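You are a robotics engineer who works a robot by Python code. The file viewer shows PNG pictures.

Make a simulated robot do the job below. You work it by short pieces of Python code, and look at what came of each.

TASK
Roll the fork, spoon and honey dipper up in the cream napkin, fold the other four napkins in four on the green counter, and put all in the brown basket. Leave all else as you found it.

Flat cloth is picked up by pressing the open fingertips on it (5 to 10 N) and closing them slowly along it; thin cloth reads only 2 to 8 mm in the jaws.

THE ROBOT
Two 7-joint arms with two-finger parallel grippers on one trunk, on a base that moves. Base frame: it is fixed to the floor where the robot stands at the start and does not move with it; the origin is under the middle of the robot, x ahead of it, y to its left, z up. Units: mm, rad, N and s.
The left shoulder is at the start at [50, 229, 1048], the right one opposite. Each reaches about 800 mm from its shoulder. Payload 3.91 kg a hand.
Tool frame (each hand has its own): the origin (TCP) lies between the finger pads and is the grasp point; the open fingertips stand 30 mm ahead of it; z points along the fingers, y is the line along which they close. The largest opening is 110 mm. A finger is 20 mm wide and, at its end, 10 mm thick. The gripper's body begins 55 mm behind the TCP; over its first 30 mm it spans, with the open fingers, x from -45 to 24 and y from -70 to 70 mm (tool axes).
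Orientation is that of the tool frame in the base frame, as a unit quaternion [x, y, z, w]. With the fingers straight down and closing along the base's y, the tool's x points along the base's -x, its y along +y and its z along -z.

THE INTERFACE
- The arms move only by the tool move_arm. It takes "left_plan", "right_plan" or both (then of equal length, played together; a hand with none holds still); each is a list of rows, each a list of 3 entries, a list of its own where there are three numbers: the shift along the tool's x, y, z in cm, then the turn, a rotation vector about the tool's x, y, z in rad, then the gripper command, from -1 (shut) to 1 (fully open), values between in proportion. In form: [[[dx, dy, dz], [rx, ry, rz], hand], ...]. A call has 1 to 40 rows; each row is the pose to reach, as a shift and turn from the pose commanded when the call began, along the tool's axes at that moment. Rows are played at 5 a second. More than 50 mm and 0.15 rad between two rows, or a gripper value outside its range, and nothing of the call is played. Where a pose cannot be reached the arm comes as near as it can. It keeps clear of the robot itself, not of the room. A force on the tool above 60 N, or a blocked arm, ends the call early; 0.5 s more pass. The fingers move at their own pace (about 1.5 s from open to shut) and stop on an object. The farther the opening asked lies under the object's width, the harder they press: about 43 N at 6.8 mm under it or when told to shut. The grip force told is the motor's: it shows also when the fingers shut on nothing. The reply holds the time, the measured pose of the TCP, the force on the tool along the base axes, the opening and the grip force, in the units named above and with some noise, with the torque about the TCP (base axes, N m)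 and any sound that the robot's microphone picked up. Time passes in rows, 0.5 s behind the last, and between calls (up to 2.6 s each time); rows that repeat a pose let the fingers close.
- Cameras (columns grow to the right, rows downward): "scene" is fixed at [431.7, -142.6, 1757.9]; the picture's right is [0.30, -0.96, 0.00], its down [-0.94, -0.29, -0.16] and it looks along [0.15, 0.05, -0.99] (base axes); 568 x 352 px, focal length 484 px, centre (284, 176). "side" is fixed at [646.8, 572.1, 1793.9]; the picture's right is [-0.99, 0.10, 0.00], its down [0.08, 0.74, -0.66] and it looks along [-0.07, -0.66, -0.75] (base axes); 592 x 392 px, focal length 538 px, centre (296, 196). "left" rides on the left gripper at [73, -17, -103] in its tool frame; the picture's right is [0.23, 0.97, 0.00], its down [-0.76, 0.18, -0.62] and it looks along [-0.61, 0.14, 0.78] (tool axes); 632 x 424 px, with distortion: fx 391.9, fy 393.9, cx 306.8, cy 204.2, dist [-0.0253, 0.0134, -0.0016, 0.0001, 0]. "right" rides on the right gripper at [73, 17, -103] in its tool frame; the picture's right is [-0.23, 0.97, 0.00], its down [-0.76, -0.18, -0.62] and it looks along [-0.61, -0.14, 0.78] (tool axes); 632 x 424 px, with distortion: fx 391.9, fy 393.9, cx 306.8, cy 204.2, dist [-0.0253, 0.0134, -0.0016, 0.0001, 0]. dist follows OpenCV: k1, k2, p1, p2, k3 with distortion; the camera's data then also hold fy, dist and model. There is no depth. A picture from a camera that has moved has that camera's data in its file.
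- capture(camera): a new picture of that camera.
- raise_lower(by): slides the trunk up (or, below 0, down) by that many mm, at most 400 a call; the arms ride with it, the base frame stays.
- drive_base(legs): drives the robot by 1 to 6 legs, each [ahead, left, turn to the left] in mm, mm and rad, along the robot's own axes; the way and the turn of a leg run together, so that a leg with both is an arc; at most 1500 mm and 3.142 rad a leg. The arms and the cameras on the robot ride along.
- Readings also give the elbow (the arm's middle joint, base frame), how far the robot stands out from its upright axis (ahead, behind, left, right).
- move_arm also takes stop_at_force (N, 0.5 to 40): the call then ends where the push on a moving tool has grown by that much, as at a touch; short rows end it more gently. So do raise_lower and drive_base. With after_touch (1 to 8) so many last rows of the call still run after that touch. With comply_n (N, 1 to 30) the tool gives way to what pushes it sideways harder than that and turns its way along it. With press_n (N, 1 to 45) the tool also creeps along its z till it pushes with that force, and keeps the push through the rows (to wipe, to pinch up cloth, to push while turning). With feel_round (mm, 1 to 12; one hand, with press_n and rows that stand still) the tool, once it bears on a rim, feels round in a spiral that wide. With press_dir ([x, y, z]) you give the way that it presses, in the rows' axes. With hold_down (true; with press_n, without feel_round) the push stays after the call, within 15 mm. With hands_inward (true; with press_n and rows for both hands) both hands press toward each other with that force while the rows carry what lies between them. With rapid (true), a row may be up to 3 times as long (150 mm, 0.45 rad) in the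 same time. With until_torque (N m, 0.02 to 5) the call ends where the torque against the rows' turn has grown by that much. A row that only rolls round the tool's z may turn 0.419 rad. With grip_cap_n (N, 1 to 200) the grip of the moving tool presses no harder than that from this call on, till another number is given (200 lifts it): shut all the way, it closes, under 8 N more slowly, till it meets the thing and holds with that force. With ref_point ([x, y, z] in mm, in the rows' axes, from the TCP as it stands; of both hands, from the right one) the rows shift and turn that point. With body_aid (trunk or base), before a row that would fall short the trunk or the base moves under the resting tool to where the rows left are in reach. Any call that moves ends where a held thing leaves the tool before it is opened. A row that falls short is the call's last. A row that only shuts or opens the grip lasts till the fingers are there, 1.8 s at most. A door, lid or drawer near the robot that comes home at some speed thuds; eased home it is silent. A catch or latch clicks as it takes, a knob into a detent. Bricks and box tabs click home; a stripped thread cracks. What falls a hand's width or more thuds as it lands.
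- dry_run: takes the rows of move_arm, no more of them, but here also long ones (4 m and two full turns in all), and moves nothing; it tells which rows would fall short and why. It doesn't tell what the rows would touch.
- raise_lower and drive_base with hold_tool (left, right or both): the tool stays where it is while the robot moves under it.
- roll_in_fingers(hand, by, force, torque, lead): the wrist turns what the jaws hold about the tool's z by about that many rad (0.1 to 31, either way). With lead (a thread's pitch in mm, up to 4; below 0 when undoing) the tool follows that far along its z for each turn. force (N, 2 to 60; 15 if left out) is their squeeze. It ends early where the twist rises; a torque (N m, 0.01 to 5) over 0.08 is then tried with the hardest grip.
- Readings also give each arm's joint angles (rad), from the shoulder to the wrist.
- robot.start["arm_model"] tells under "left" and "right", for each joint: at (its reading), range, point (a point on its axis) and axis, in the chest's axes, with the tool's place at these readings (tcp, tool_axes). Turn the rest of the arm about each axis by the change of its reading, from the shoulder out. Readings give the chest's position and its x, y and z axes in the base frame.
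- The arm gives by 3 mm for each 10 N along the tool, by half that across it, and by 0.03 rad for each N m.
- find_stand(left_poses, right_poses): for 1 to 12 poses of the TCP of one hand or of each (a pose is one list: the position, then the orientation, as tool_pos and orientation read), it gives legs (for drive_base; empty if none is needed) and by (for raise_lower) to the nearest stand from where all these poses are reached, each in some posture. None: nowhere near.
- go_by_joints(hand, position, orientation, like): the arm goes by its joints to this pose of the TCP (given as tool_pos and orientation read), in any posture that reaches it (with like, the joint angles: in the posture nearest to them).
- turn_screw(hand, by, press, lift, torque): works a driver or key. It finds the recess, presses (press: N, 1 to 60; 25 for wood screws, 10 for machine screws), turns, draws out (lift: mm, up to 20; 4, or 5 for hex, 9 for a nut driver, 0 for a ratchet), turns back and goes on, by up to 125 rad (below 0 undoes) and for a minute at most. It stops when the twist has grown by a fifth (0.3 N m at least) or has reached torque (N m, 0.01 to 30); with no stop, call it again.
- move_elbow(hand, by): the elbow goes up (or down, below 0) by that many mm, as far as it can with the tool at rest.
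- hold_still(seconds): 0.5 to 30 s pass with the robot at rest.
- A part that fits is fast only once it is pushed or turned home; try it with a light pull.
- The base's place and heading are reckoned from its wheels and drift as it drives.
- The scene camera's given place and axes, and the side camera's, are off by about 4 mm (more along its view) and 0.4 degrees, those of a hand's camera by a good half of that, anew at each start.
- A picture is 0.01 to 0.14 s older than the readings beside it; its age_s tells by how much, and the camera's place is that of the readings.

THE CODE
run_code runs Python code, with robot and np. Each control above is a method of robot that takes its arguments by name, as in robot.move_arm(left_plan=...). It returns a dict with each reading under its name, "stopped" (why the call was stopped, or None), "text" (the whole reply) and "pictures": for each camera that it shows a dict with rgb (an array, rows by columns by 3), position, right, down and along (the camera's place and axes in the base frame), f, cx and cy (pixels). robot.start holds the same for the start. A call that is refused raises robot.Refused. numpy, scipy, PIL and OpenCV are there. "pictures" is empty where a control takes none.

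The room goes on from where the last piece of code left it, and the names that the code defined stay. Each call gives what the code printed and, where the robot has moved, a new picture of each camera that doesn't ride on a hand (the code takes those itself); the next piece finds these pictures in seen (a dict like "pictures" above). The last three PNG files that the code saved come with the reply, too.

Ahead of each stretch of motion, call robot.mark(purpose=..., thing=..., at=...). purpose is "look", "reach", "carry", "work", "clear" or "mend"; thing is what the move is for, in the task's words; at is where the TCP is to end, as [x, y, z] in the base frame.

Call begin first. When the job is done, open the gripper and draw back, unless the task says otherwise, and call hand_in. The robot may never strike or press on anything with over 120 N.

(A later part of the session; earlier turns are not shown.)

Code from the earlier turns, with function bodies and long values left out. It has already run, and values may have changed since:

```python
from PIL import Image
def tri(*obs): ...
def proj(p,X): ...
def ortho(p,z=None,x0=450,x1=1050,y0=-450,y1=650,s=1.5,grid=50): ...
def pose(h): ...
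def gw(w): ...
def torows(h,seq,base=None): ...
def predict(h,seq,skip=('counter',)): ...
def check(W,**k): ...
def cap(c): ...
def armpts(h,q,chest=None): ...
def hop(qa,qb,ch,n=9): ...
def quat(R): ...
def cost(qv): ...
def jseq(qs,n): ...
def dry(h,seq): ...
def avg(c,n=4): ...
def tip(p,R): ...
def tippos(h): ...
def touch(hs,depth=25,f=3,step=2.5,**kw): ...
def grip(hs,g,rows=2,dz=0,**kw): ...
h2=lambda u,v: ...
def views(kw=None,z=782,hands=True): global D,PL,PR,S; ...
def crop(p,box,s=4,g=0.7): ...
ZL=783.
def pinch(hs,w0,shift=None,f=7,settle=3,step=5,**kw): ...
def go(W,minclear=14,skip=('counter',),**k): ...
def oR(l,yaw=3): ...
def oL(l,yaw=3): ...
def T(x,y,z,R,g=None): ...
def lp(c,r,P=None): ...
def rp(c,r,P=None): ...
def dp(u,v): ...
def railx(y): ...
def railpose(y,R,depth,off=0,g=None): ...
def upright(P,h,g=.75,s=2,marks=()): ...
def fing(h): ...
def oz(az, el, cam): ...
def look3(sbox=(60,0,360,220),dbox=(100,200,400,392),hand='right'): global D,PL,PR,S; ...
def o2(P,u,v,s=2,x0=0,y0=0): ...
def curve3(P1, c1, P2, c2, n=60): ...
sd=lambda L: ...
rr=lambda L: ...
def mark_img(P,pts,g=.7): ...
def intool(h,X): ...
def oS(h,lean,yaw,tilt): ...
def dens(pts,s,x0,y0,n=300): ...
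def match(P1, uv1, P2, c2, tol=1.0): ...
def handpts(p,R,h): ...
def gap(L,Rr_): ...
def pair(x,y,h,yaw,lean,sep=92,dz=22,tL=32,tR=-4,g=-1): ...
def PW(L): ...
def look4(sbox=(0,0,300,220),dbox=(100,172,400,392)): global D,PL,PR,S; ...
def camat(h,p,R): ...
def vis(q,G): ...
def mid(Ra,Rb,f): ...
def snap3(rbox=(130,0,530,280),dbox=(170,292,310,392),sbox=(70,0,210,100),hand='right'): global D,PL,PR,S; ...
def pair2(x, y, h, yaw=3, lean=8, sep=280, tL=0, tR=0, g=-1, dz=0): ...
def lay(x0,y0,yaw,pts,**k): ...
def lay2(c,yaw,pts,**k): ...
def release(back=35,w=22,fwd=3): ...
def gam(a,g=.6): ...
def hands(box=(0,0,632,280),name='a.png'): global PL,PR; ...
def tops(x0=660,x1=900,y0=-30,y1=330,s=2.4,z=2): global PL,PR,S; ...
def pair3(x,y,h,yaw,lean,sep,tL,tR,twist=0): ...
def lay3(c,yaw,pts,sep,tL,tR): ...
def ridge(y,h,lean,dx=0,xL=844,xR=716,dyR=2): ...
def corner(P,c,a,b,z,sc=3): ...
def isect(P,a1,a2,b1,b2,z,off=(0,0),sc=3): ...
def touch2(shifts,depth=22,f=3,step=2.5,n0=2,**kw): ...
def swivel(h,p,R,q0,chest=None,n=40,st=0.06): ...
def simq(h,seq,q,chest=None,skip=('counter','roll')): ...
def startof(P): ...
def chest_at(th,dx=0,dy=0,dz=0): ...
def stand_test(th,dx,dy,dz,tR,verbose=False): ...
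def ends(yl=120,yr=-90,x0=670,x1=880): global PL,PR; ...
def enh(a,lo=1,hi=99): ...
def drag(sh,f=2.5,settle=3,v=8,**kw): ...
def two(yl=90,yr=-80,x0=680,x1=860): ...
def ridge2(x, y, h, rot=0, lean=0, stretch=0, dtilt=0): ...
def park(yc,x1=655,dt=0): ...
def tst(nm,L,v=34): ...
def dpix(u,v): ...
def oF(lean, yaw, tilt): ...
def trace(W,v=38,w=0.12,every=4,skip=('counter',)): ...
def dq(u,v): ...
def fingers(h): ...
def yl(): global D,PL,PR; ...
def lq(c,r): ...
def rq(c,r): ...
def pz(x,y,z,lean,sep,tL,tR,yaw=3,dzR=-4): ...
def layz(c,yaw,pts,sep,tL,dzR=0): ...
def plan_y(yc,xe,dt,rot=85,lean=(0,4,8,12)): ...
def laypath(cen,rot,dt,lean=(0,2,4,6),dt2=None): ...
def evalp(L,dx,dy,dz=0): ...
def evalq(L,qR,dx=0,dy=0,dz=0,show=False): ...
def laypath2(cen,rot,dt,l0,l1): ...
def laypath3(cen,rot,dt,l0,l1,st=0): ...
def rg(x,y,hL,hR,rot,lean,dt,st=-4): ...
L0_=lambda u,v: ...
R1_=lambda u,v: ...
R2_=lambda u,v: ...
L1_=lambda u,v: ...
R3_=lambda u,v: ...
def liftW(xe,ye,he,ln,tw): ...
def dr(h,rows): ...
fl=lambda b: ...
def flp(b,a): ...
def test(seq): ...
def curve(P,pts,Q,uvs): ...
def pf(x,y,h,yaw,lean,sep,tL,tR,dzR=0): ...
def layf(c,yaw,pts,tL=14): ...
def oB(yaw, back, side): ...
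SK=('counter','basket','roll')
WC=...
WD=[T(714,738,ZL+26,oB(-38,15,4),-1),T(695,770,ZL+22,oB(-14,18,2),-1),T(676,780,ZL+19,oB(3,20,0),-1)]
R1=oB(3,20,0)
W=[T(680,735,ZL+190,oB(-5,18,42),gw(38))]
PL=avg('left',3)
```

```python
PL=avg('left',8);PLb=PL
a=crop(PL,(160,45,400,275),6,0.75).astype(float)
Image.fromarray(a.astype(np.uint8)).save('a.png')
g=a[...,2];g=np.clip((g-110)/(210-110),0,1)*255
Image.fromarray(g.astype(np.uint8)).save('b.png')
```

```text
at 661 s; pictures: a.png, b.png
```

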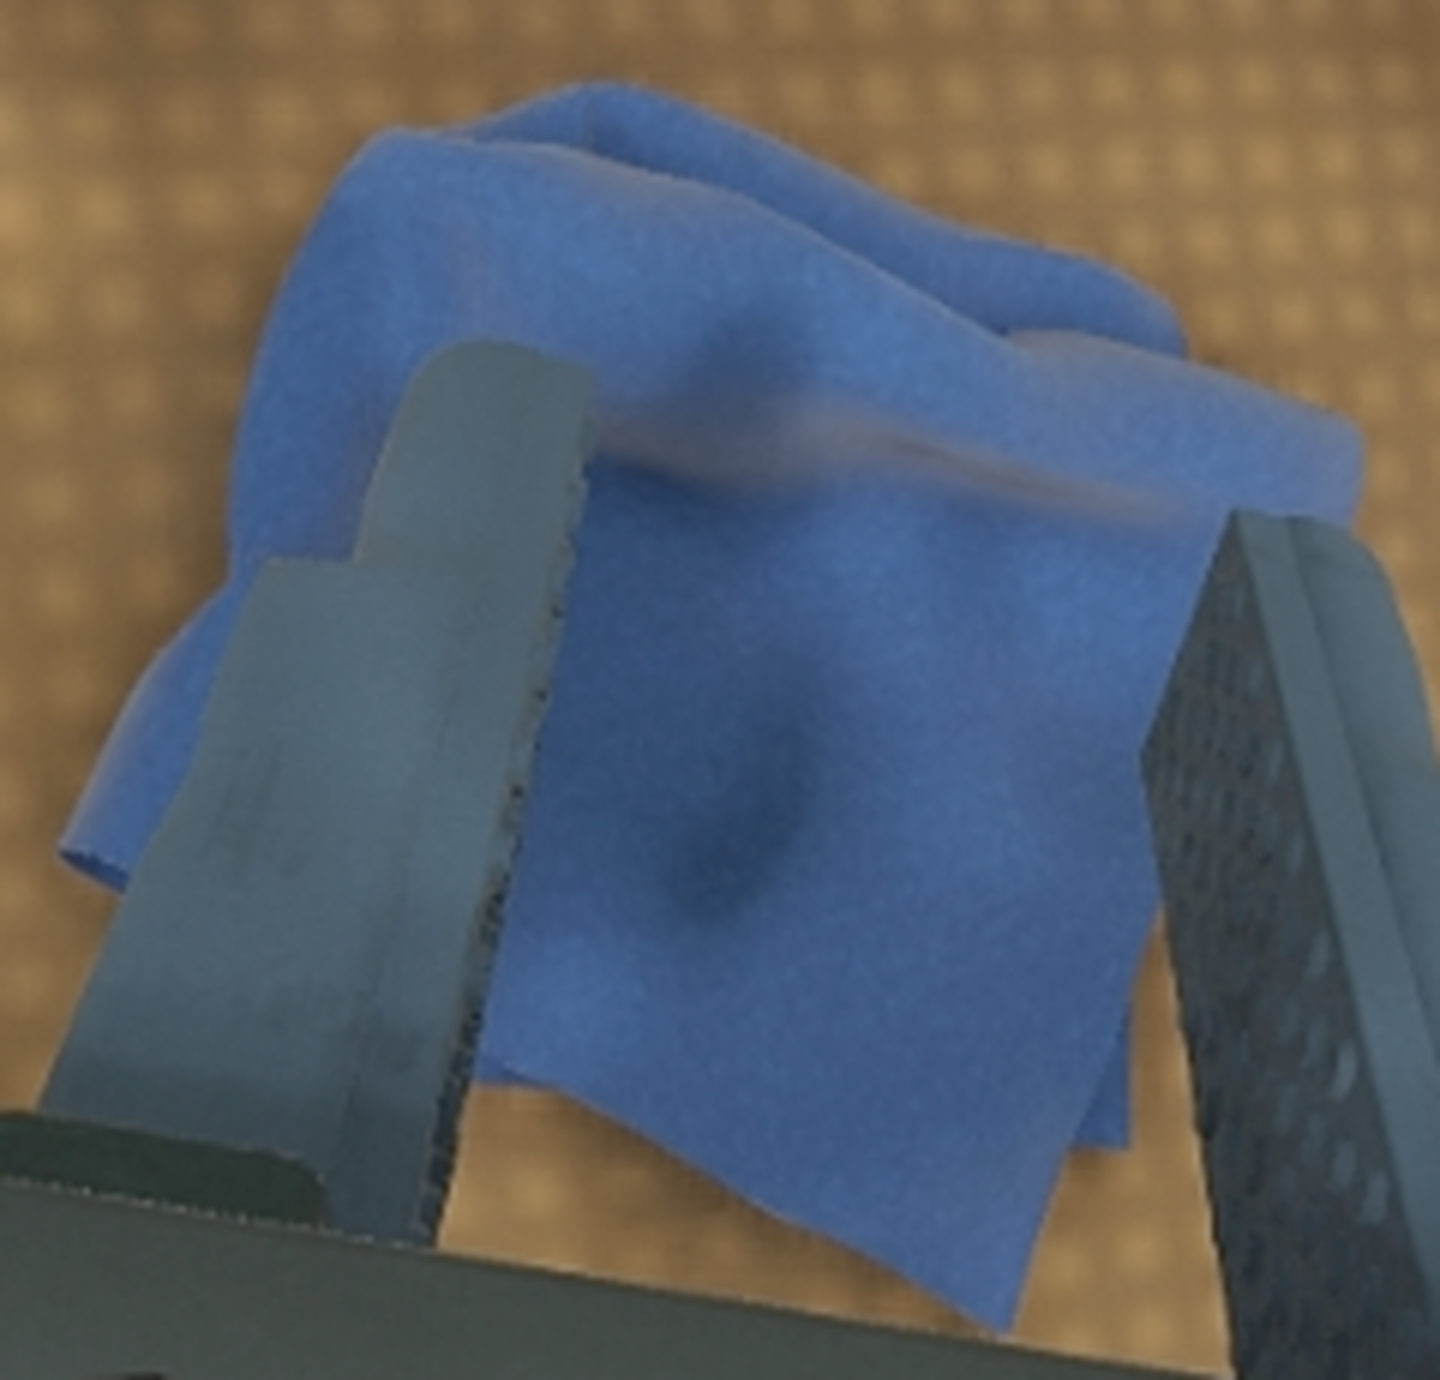

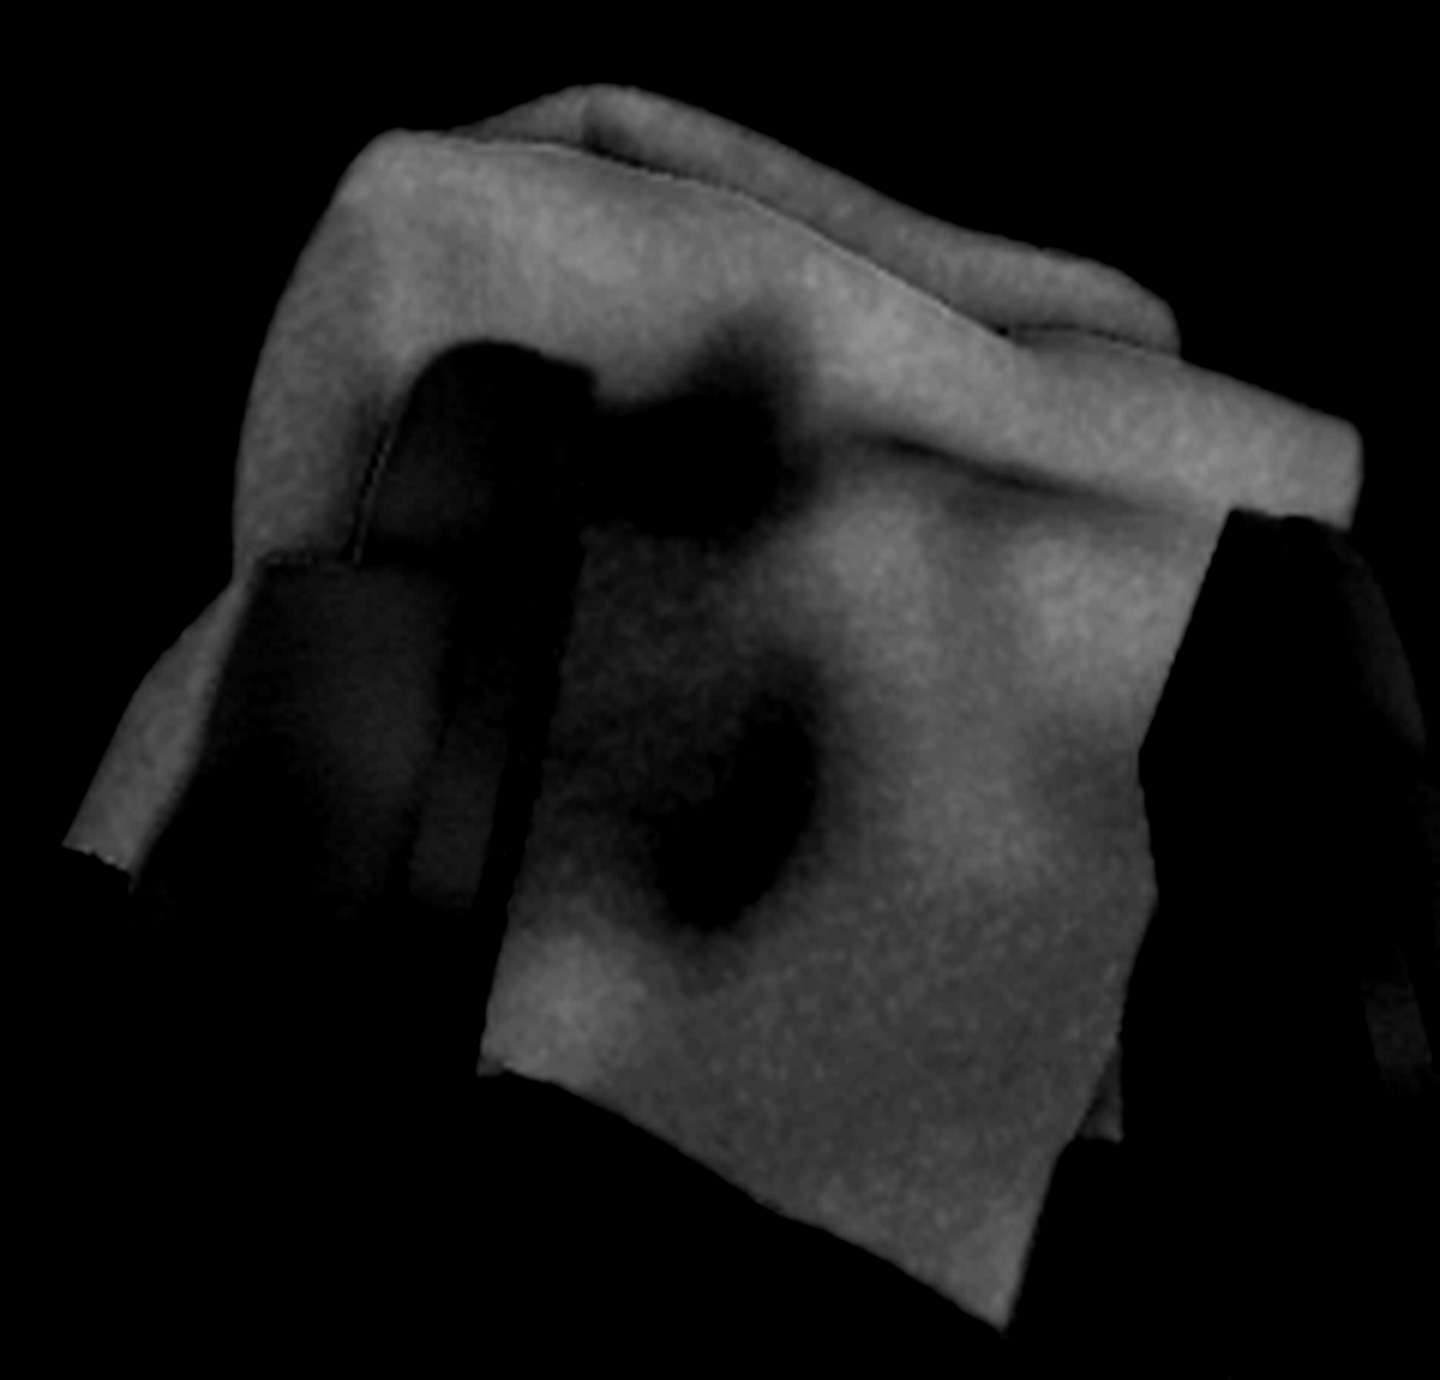

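```python
W=[T(715,640,ZL+185,oB(-8,18,55),gw(38))]
trace({'left':W},skip=SK)
robot.mark(purpose='reach',thing='purple napkin',at=[700,290,840])
r=go({'left':W},skip=SK,v=30)
PL=avg('left',8);PLc=PL
Image.fromarray(crop(PL,(0,0,632,424),2,0.7)).save('a.png')
c=proj(PL,[[730,760,800]])[0].round().astype(int);print(c)
bx=(c[0]-120,max(0,c[1]-115),c[0]+120,max(0,c[1]-115)+230);print(bx)
Image.fromarray(crop(PL,bx,6,0.75)).save('b.png')
print(tippos('left'),PL['position'])
```

```text
left 3 0 [ 0.81  1.53 -1.12  1.89  0.49 -1.56 -1.14] [ 391.  618. 1180.] (149, 'back', 'hand')
    left 4 0 [ 0.81  1.5  -1.12  1.89  0.46 -1.6  -1.14] [ 399.  616. 1173.] (146, 'back', 'hand')
  worst (146, 'back', 'hand', 4)
every row is in reach
t 662.7 stopped None
  left [705.6 616.6 984.3] z [ 0.3   0.78 -0.55] F [-1.5, 0.4, -0.3] open 38.8 gf 0.1 el [ 399.  615. 1172.] q [ 0.8   1.49 -1.11  1.89  0.47 -1.6  -1.15] (92, 'basket', 'hand')
  * left joints allow a turn about the tool's z of [1.745, -4.189]
[249  96]
(np.int64(129), 0, np.int64(369), 230)
[714.73472241 639.93563802 967.80743062] [ 667.7  581.  1099.9]
at 663 s; pictures: scene, side, a.png, b.png
```

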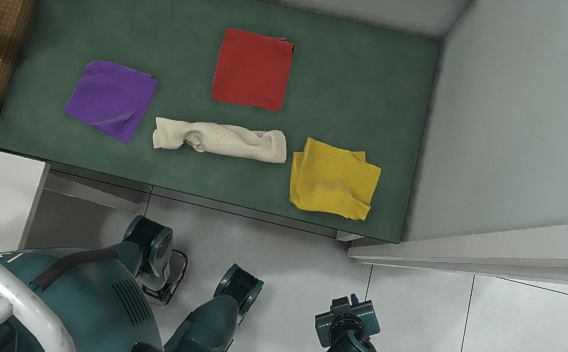

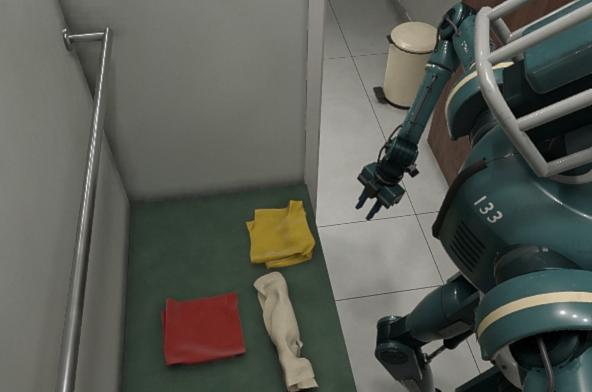

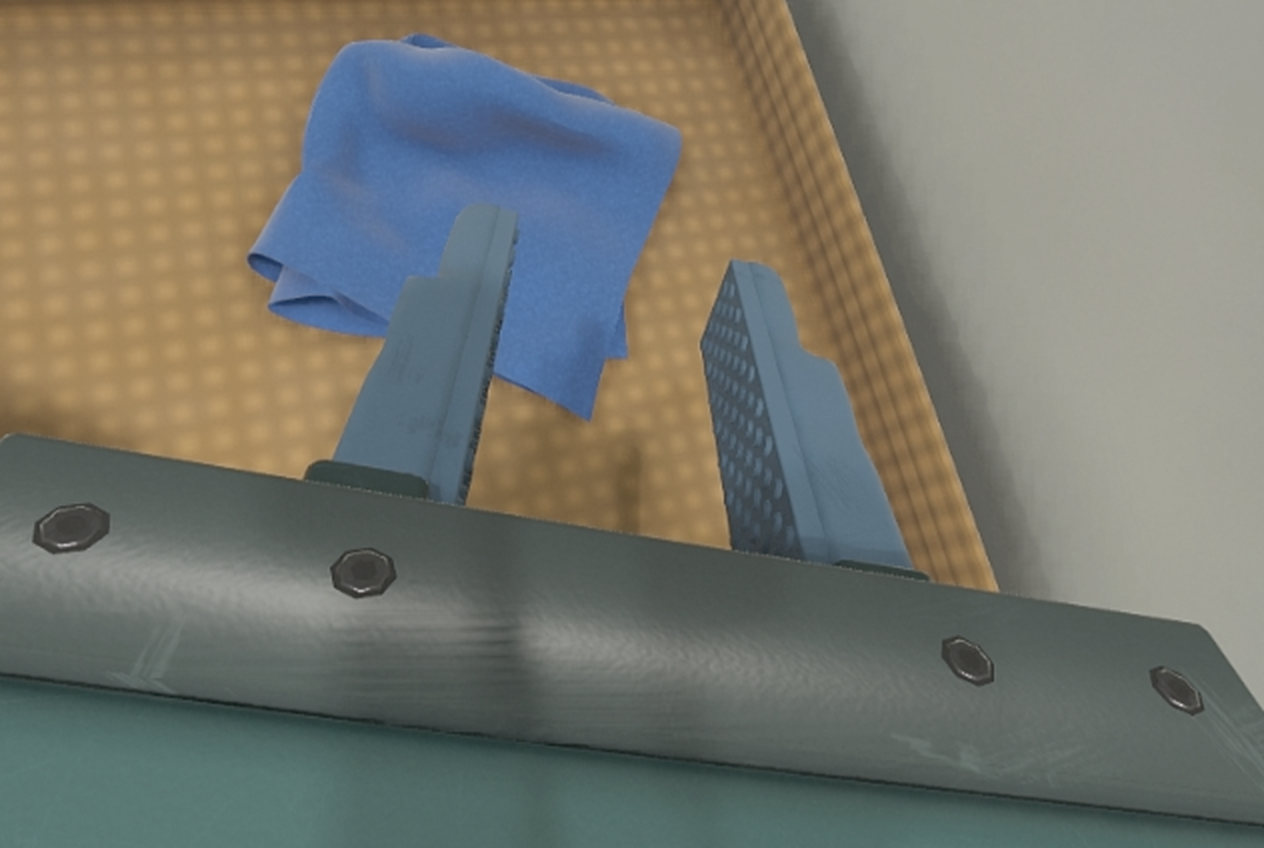

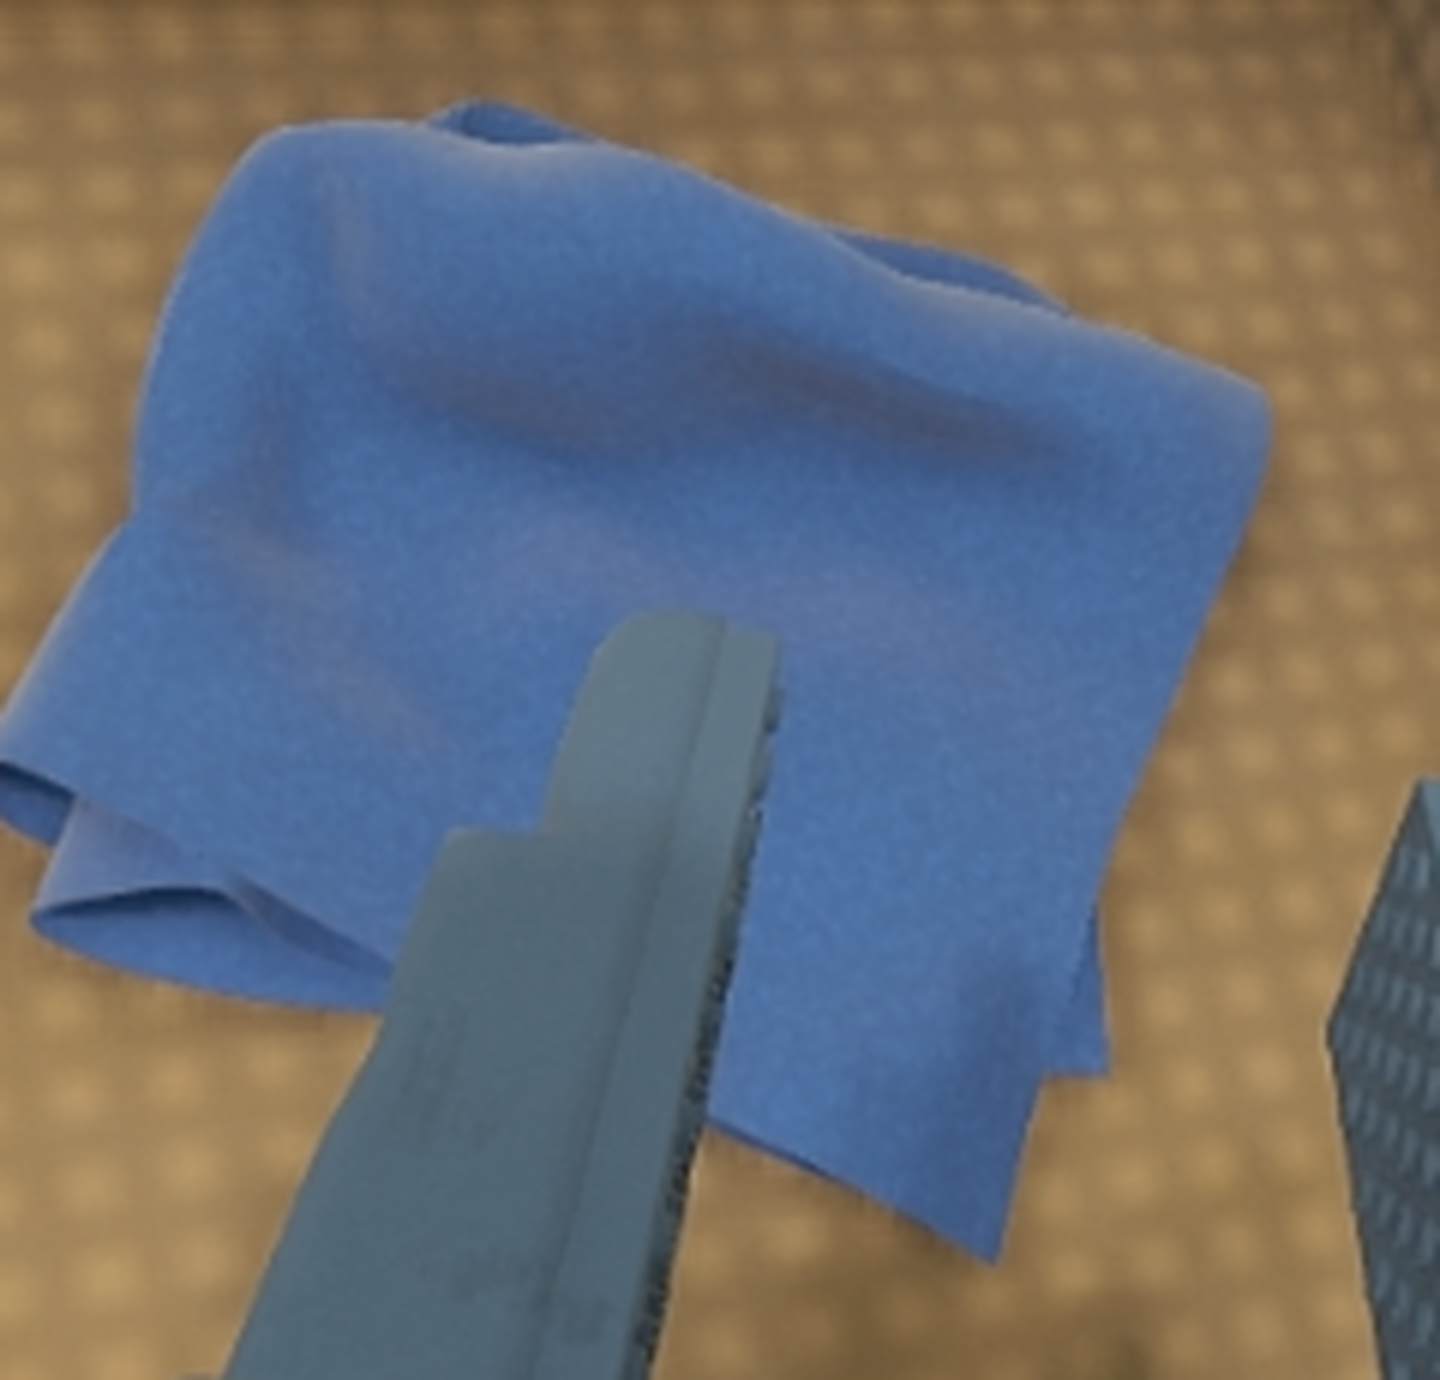

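```python
f1=lambda u,v:(PLb,160+u/6-.5,45+v/6-.5);f2=lambda u,v:(PLc,129+u/6-.5,v/6-.5)
for n,a,b in [('centre',(390,130),(275,130)),('free',(1003,1332),(997,1263)),('free2',(1130,1148),(1110,1076)),('lowpeak',(600,85),(480,100)),('tube end',(1360,425),(1265,395)),('pinch',(232,578),(130,520)),('crest end',(60,853),(-25,765)),('mid',(750,195),(680,165))]:
    print(n,tri(f1(*a),f2(*b)))
PS=avg('scene',6)
Image.fromarray(gam(ortho(PS,786,480,920,-320,560,2,50),0.8)).save('a.png')
```

```text
centre (array([676.4, 826.3, 812.8]), [0.2, 0.2])
free (array([754.2, 658.2, 785.8]), [0.1, 0.1])
free2 (array([776. , 682.9, 789.1]), [0.3, 0.3])
lowpeak (array([705.6, 834.3, 809.7]), [0.2, 0.2])
tube end (array([822.1, 788.8, 799.9]), [0.6, 0.6])
pinch (array([651.5, 770.6, 805.1]), [0.6, 0.6])
crest end (array([628.3, 737.8, 801.5]), [0.2, 0.2])
mid (array([729. , 820.7, 810.3]), [3.8, 3.8])
at 663 s; pictures: a.png
```

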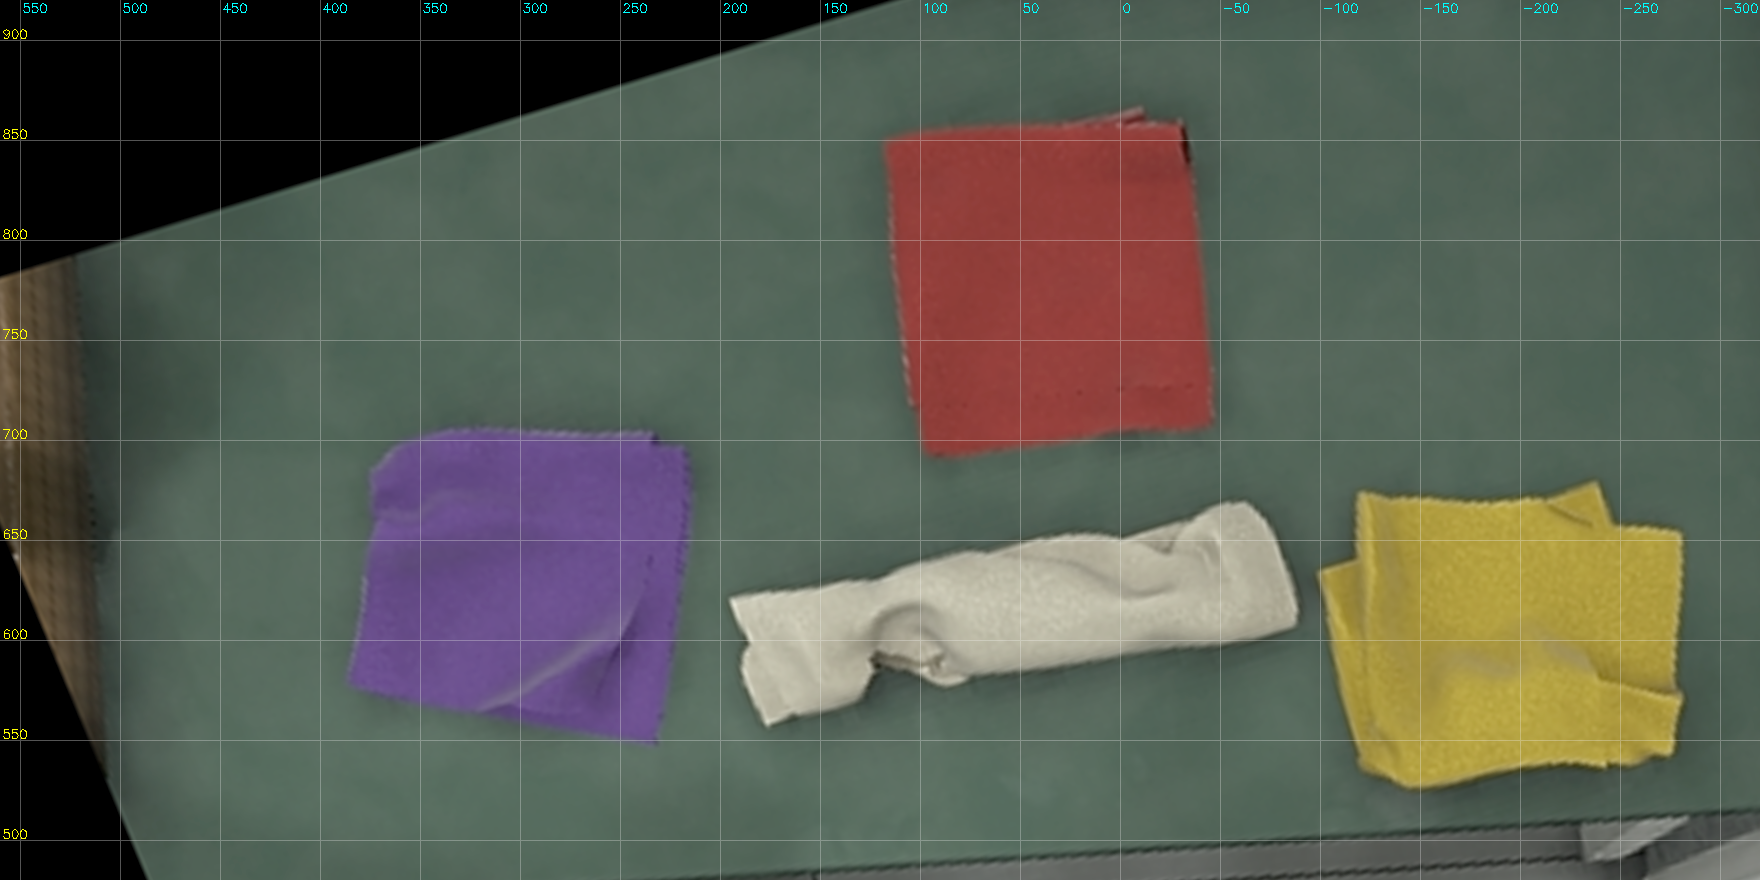

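```python
Rp=oB(-5,-5,0)
W=[T(705,440,ZL+135,oB(-6,5,22),gw(38)),T(695,291,ZL+45,Rp,gw(38))]
trace({'left':W})
robot.mark(purpose='reach',thing='purple napkin',at=[695,291,815])
r=go({'left':W},v=38)
PL=avg('left',4)
Image.fromarray(crop(PL,(0,0,632,424),2,0.7)).save('a.png')
Image.fromarray(gam(ortho(PL,ZL+8,540,780,150,420,4,10),0.7)).save('b.png')
print(tippos('left'),PL['position'])
```

```text
left 3 0 [ 0.88  1.26 -1.    1.91  0.83 -1.82 -1.02] [ 450.  587. 1133.] (129, 'basket', 'hand')
    left 7 0 [ 0.84  0.99 -0.95  1.8   1.09 -1.78 -0.82] [ 494.  538. 1082.] (143, 'back', 'hand')
    left 10 0 [ 0.78  0.85 -0.94  1.67  1.15 -1.66 -0.8 ] [ 504.  506. 1048.] (111, 'roll', 'hand')
  worst (96, 'basket', 'hand', 0)
every row is in reach
t 665.3 stopped None
  left [696.7 291.1 857.3] z [-0.08  0.01 -1.  ] F [-0.2, -0.3, 0.1] open 38.8 gf 0.0 el [ 505.  507. 1050.] q [ 0.78  0.85 -0.96  1.68  1.15 -1.65 -0.79] (110, 'roll', 'hand')
  * left joints allow a turn about the tool's z of [2.269, -4.014]
[694.20238694 291.25396533 827.4045451 ] [694.4 364.4 960.4]
at 665 s; pictures: scene, side, a.png, b.png
```

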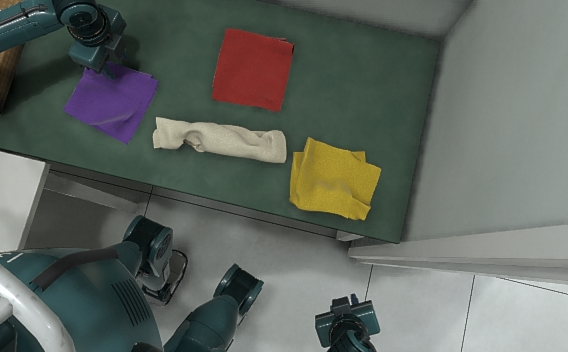

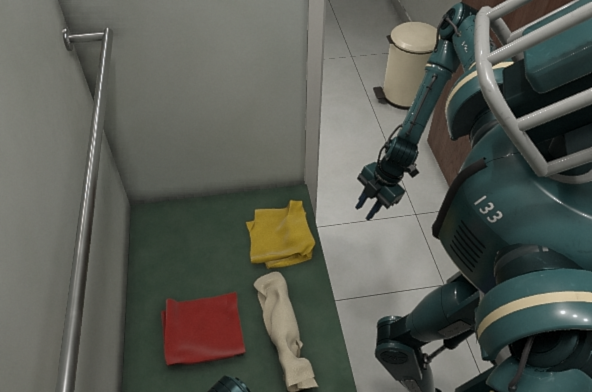

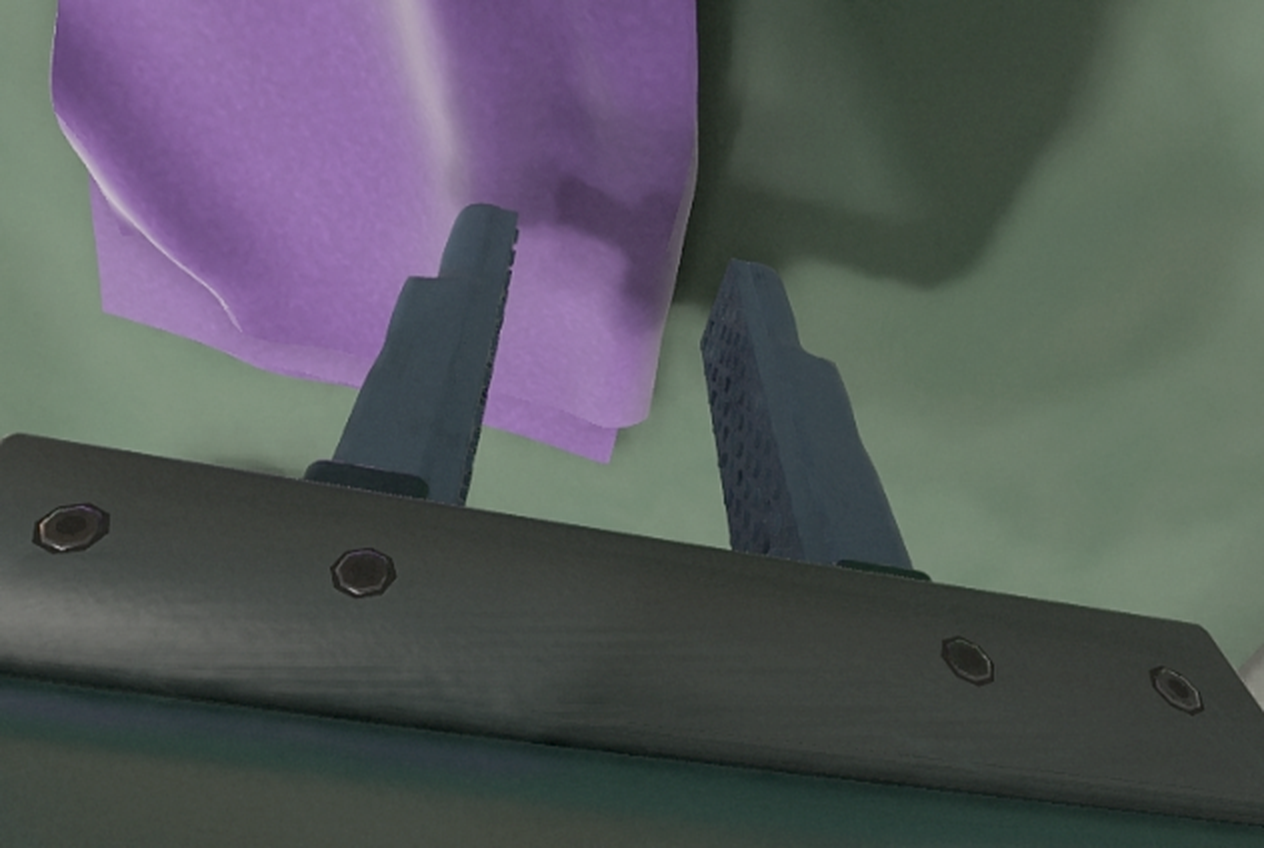

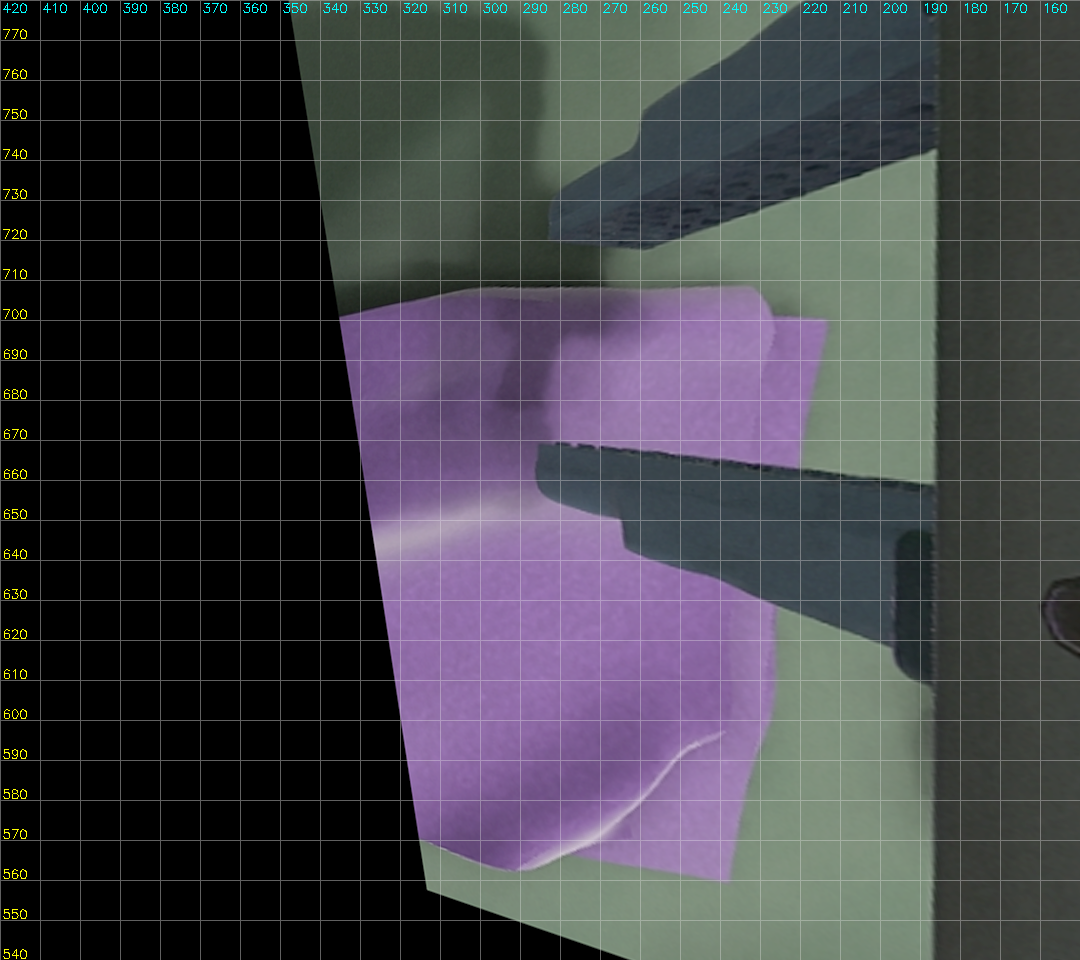

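```python
robot.mark(purpose='reach',thing='purple napkin',at=[690,294,813])
Rp=oB(-1,-5,0)
r=go({'left':[T(696,294,ZL+24,Rp,gw(38))]},v=20,quiet=True)
r=touch2({'left':[0,0]},depth=28,step=3)
r=pinch(['left'],38,shift=[-12,0,0],f=5,settle=2,step=5)
PL=avg('left',3)
Image.fromarray(crop(PL,(0,0,632,424),2,0.7)).save('a.png')
```

```text
t 668.4 stopped stopped in row 9 (left hand): the force on the tool changed by as much as was asked; the commanded pose now lies on the row's line, as far along as the tool got
  left [698.9 294.1 815.2] z [-0.09 -0.01 -1.  ] F [-0.5, -0.3, 0.9] open 38.8 gf 0.1 el [ 500.  501. 1036.] q [ 0.73  0.82 -0.98  1.59  1.1  -1.56 -0.77] (77, 'roll', 'hand')
  * left joints allow a turn about the tool's z of [2.269, -4.189]
  * stopped in row 9 (left hand) the force on the tool changed by as much as was asked; the commanded pose now lies on the row's line, as far along as the tool got
  tips [array([696.2, 293.9, 785.3])]
t 670.8 stopped None
  left [687.7 293.9 814.2] z [-0.08 -0.01 -1.  ] F [1.6, -0.6, 4.6] open 10.2 gf 40.2 el [ 493.  507. 1036.] q [ 0.7   0.84 -0.97  1.64  1.1  -1.55 -0.75] (76, 'roll', 'hand')
  * left_mean force [1.4, -0.45, 4.5]
  * right_mean force [0.85, 1.34, 0.71]
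  * left joints allow a turn about the tool's z of [2.269, -4.189]
  tips [array([685.2, 293.7, 784.3])]
at 671 s; pictures: scene, side, a.png
```

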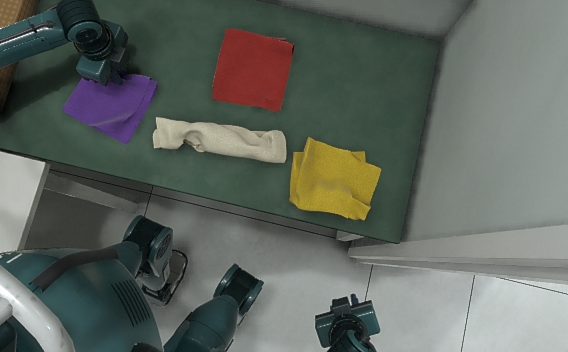

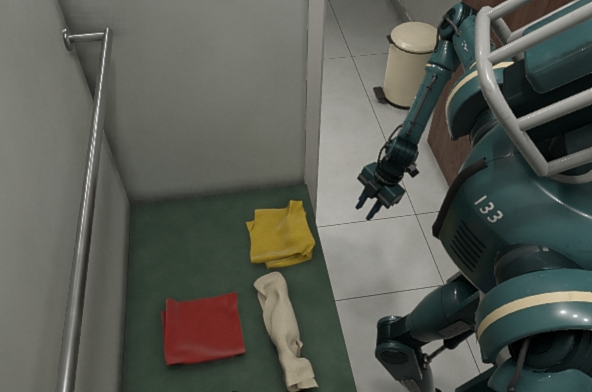

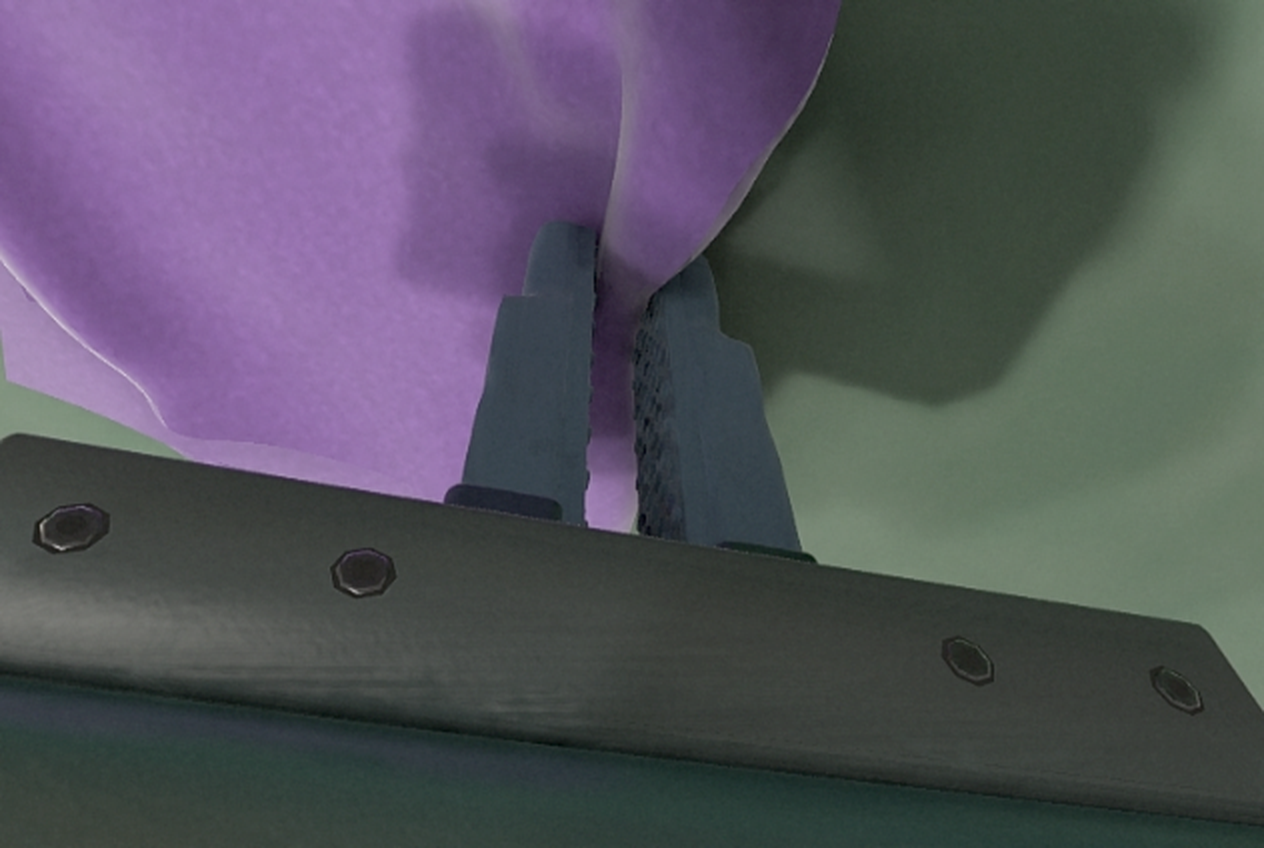

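```python
WP=[T(694,300,ZL+14,oB(5,-4,0),-1),T(712,335,ZL+22,oB(35,0,0),-1),T(700,385,ZL+28,oB(68,3,0),-1),T(665,425,ZL+36,oB(95,4,0),-1),T(625,455,ZL+50,oB(108,4,0),-1)]
WQ=[T(598,495,ZL+72,oB(106,4,0),-1),T(584,550,ZL+70,oB(100,4,2),-1),T(578,610,ZL+52,oB(95,5,4),-1),T(574,680,ZL+38,oB(93,6,6),-1),T(571,770,ZL+32,oB(93,8,10),-1),T(567,842,ZL+20,oB(93,9,14),-1)]
trace({'left':WP+WQ},skip=SK,v=26,w=0.11)
```

```text
left 3 0 [ 0.7   0.88 -0.9   1.64  1.08 -1.56 -0.44] [ 489.  516. 1042.] (127, 'back', 'hand')
    left 7 0 [ 0.63  0.95 -0.82  1.67  1.07 -1.52 -0.07] [ 472.  535. 1047.] (124, 'back', 'hand')
    left 11 0 [ 0.51  1.06 -0.73  1.74  1.08 -1.46  0.32] [ 445.  562. 1061.] (150, 'back', 'hand')
    left 15 0 [ 0.33  1.23 -0.63  1.86  1.14 -1.36  0.75] [ 411.  593. 1093.] (176, 'white', 'hand')
    left 19 0 [ 0.06  1.76 -0.64  2.05  1.42 -0.92  0.96] [ 376.  619. 1242.] (173, 'white', 'hand')
    left 23 0 [ 0.07  1.92 -0.89  1.91  1.6  -0.65  0.51] [ 368.  610. 1288.] (164, 'white', 'hand')
    left 27 0 [ 0.11  1.87 -1.06  1.62  1.81 -0.55  0.05] [ 364.  616. 1270.] (137, 'white', 'hand')
    left 31 0 [ 0.21  1.76 -1.2   1.27  2.06 -0.54 -0.36] [ 362.  623. 1236.] (122, 'left', 'hand')
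    left 34 0 [ 0.25  1.66 -1.25  1.01  2.19 -0.56 -0.59] [ 368.  624. 1204.] (72, 'left', 'hand')
  worst (72, 'left', 'hand', 34)
every row is in reach
at 671 s; pictures: scene, side
```

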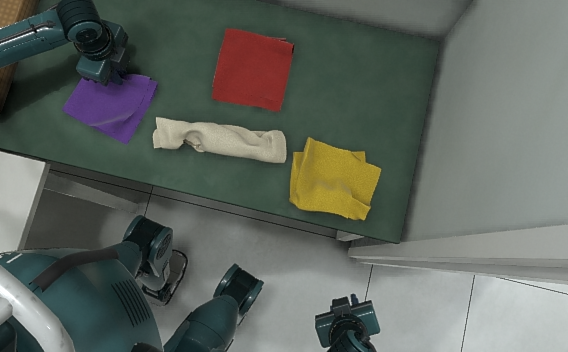

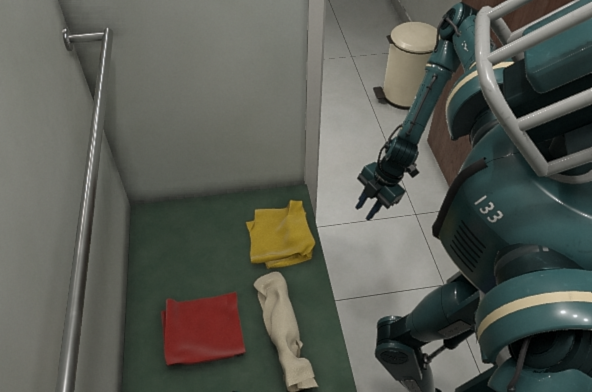

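```python
robot.mark(purpose='carry',thing='purple napkin',at=[float(v) for v in WQ[-1][0].round()])
r=go({'left':WP},skip=SK,v=24,w=0.11)
PL=avg('left',3);PS=avg('scene',3)
Image.fromarray(crop(PL,(0,0,632,424),2,0.7)).save('a.png')
Image.fromarray(gam(ortho(PS,786,480,820,130,560,3,50),0.8)).save('b.png')
```

```text
t 675.3 stopped None
  left [621.7 454.7 861.7] z [ 0.06  0.   -1.  ] F [-0.2, -0.2, 0.1] open 9.3 gf 34.9 el [ 384.  619. 1163.] q [ 0.12  1.49 -0.56  2.    1.26 -1.16  1.04] (34, 'basket', 'hand')
  * left joints allow a turn about the tool's z of [4.014, -1.92]
at 675 s; pictures: scene, side, a.png, b.png
```

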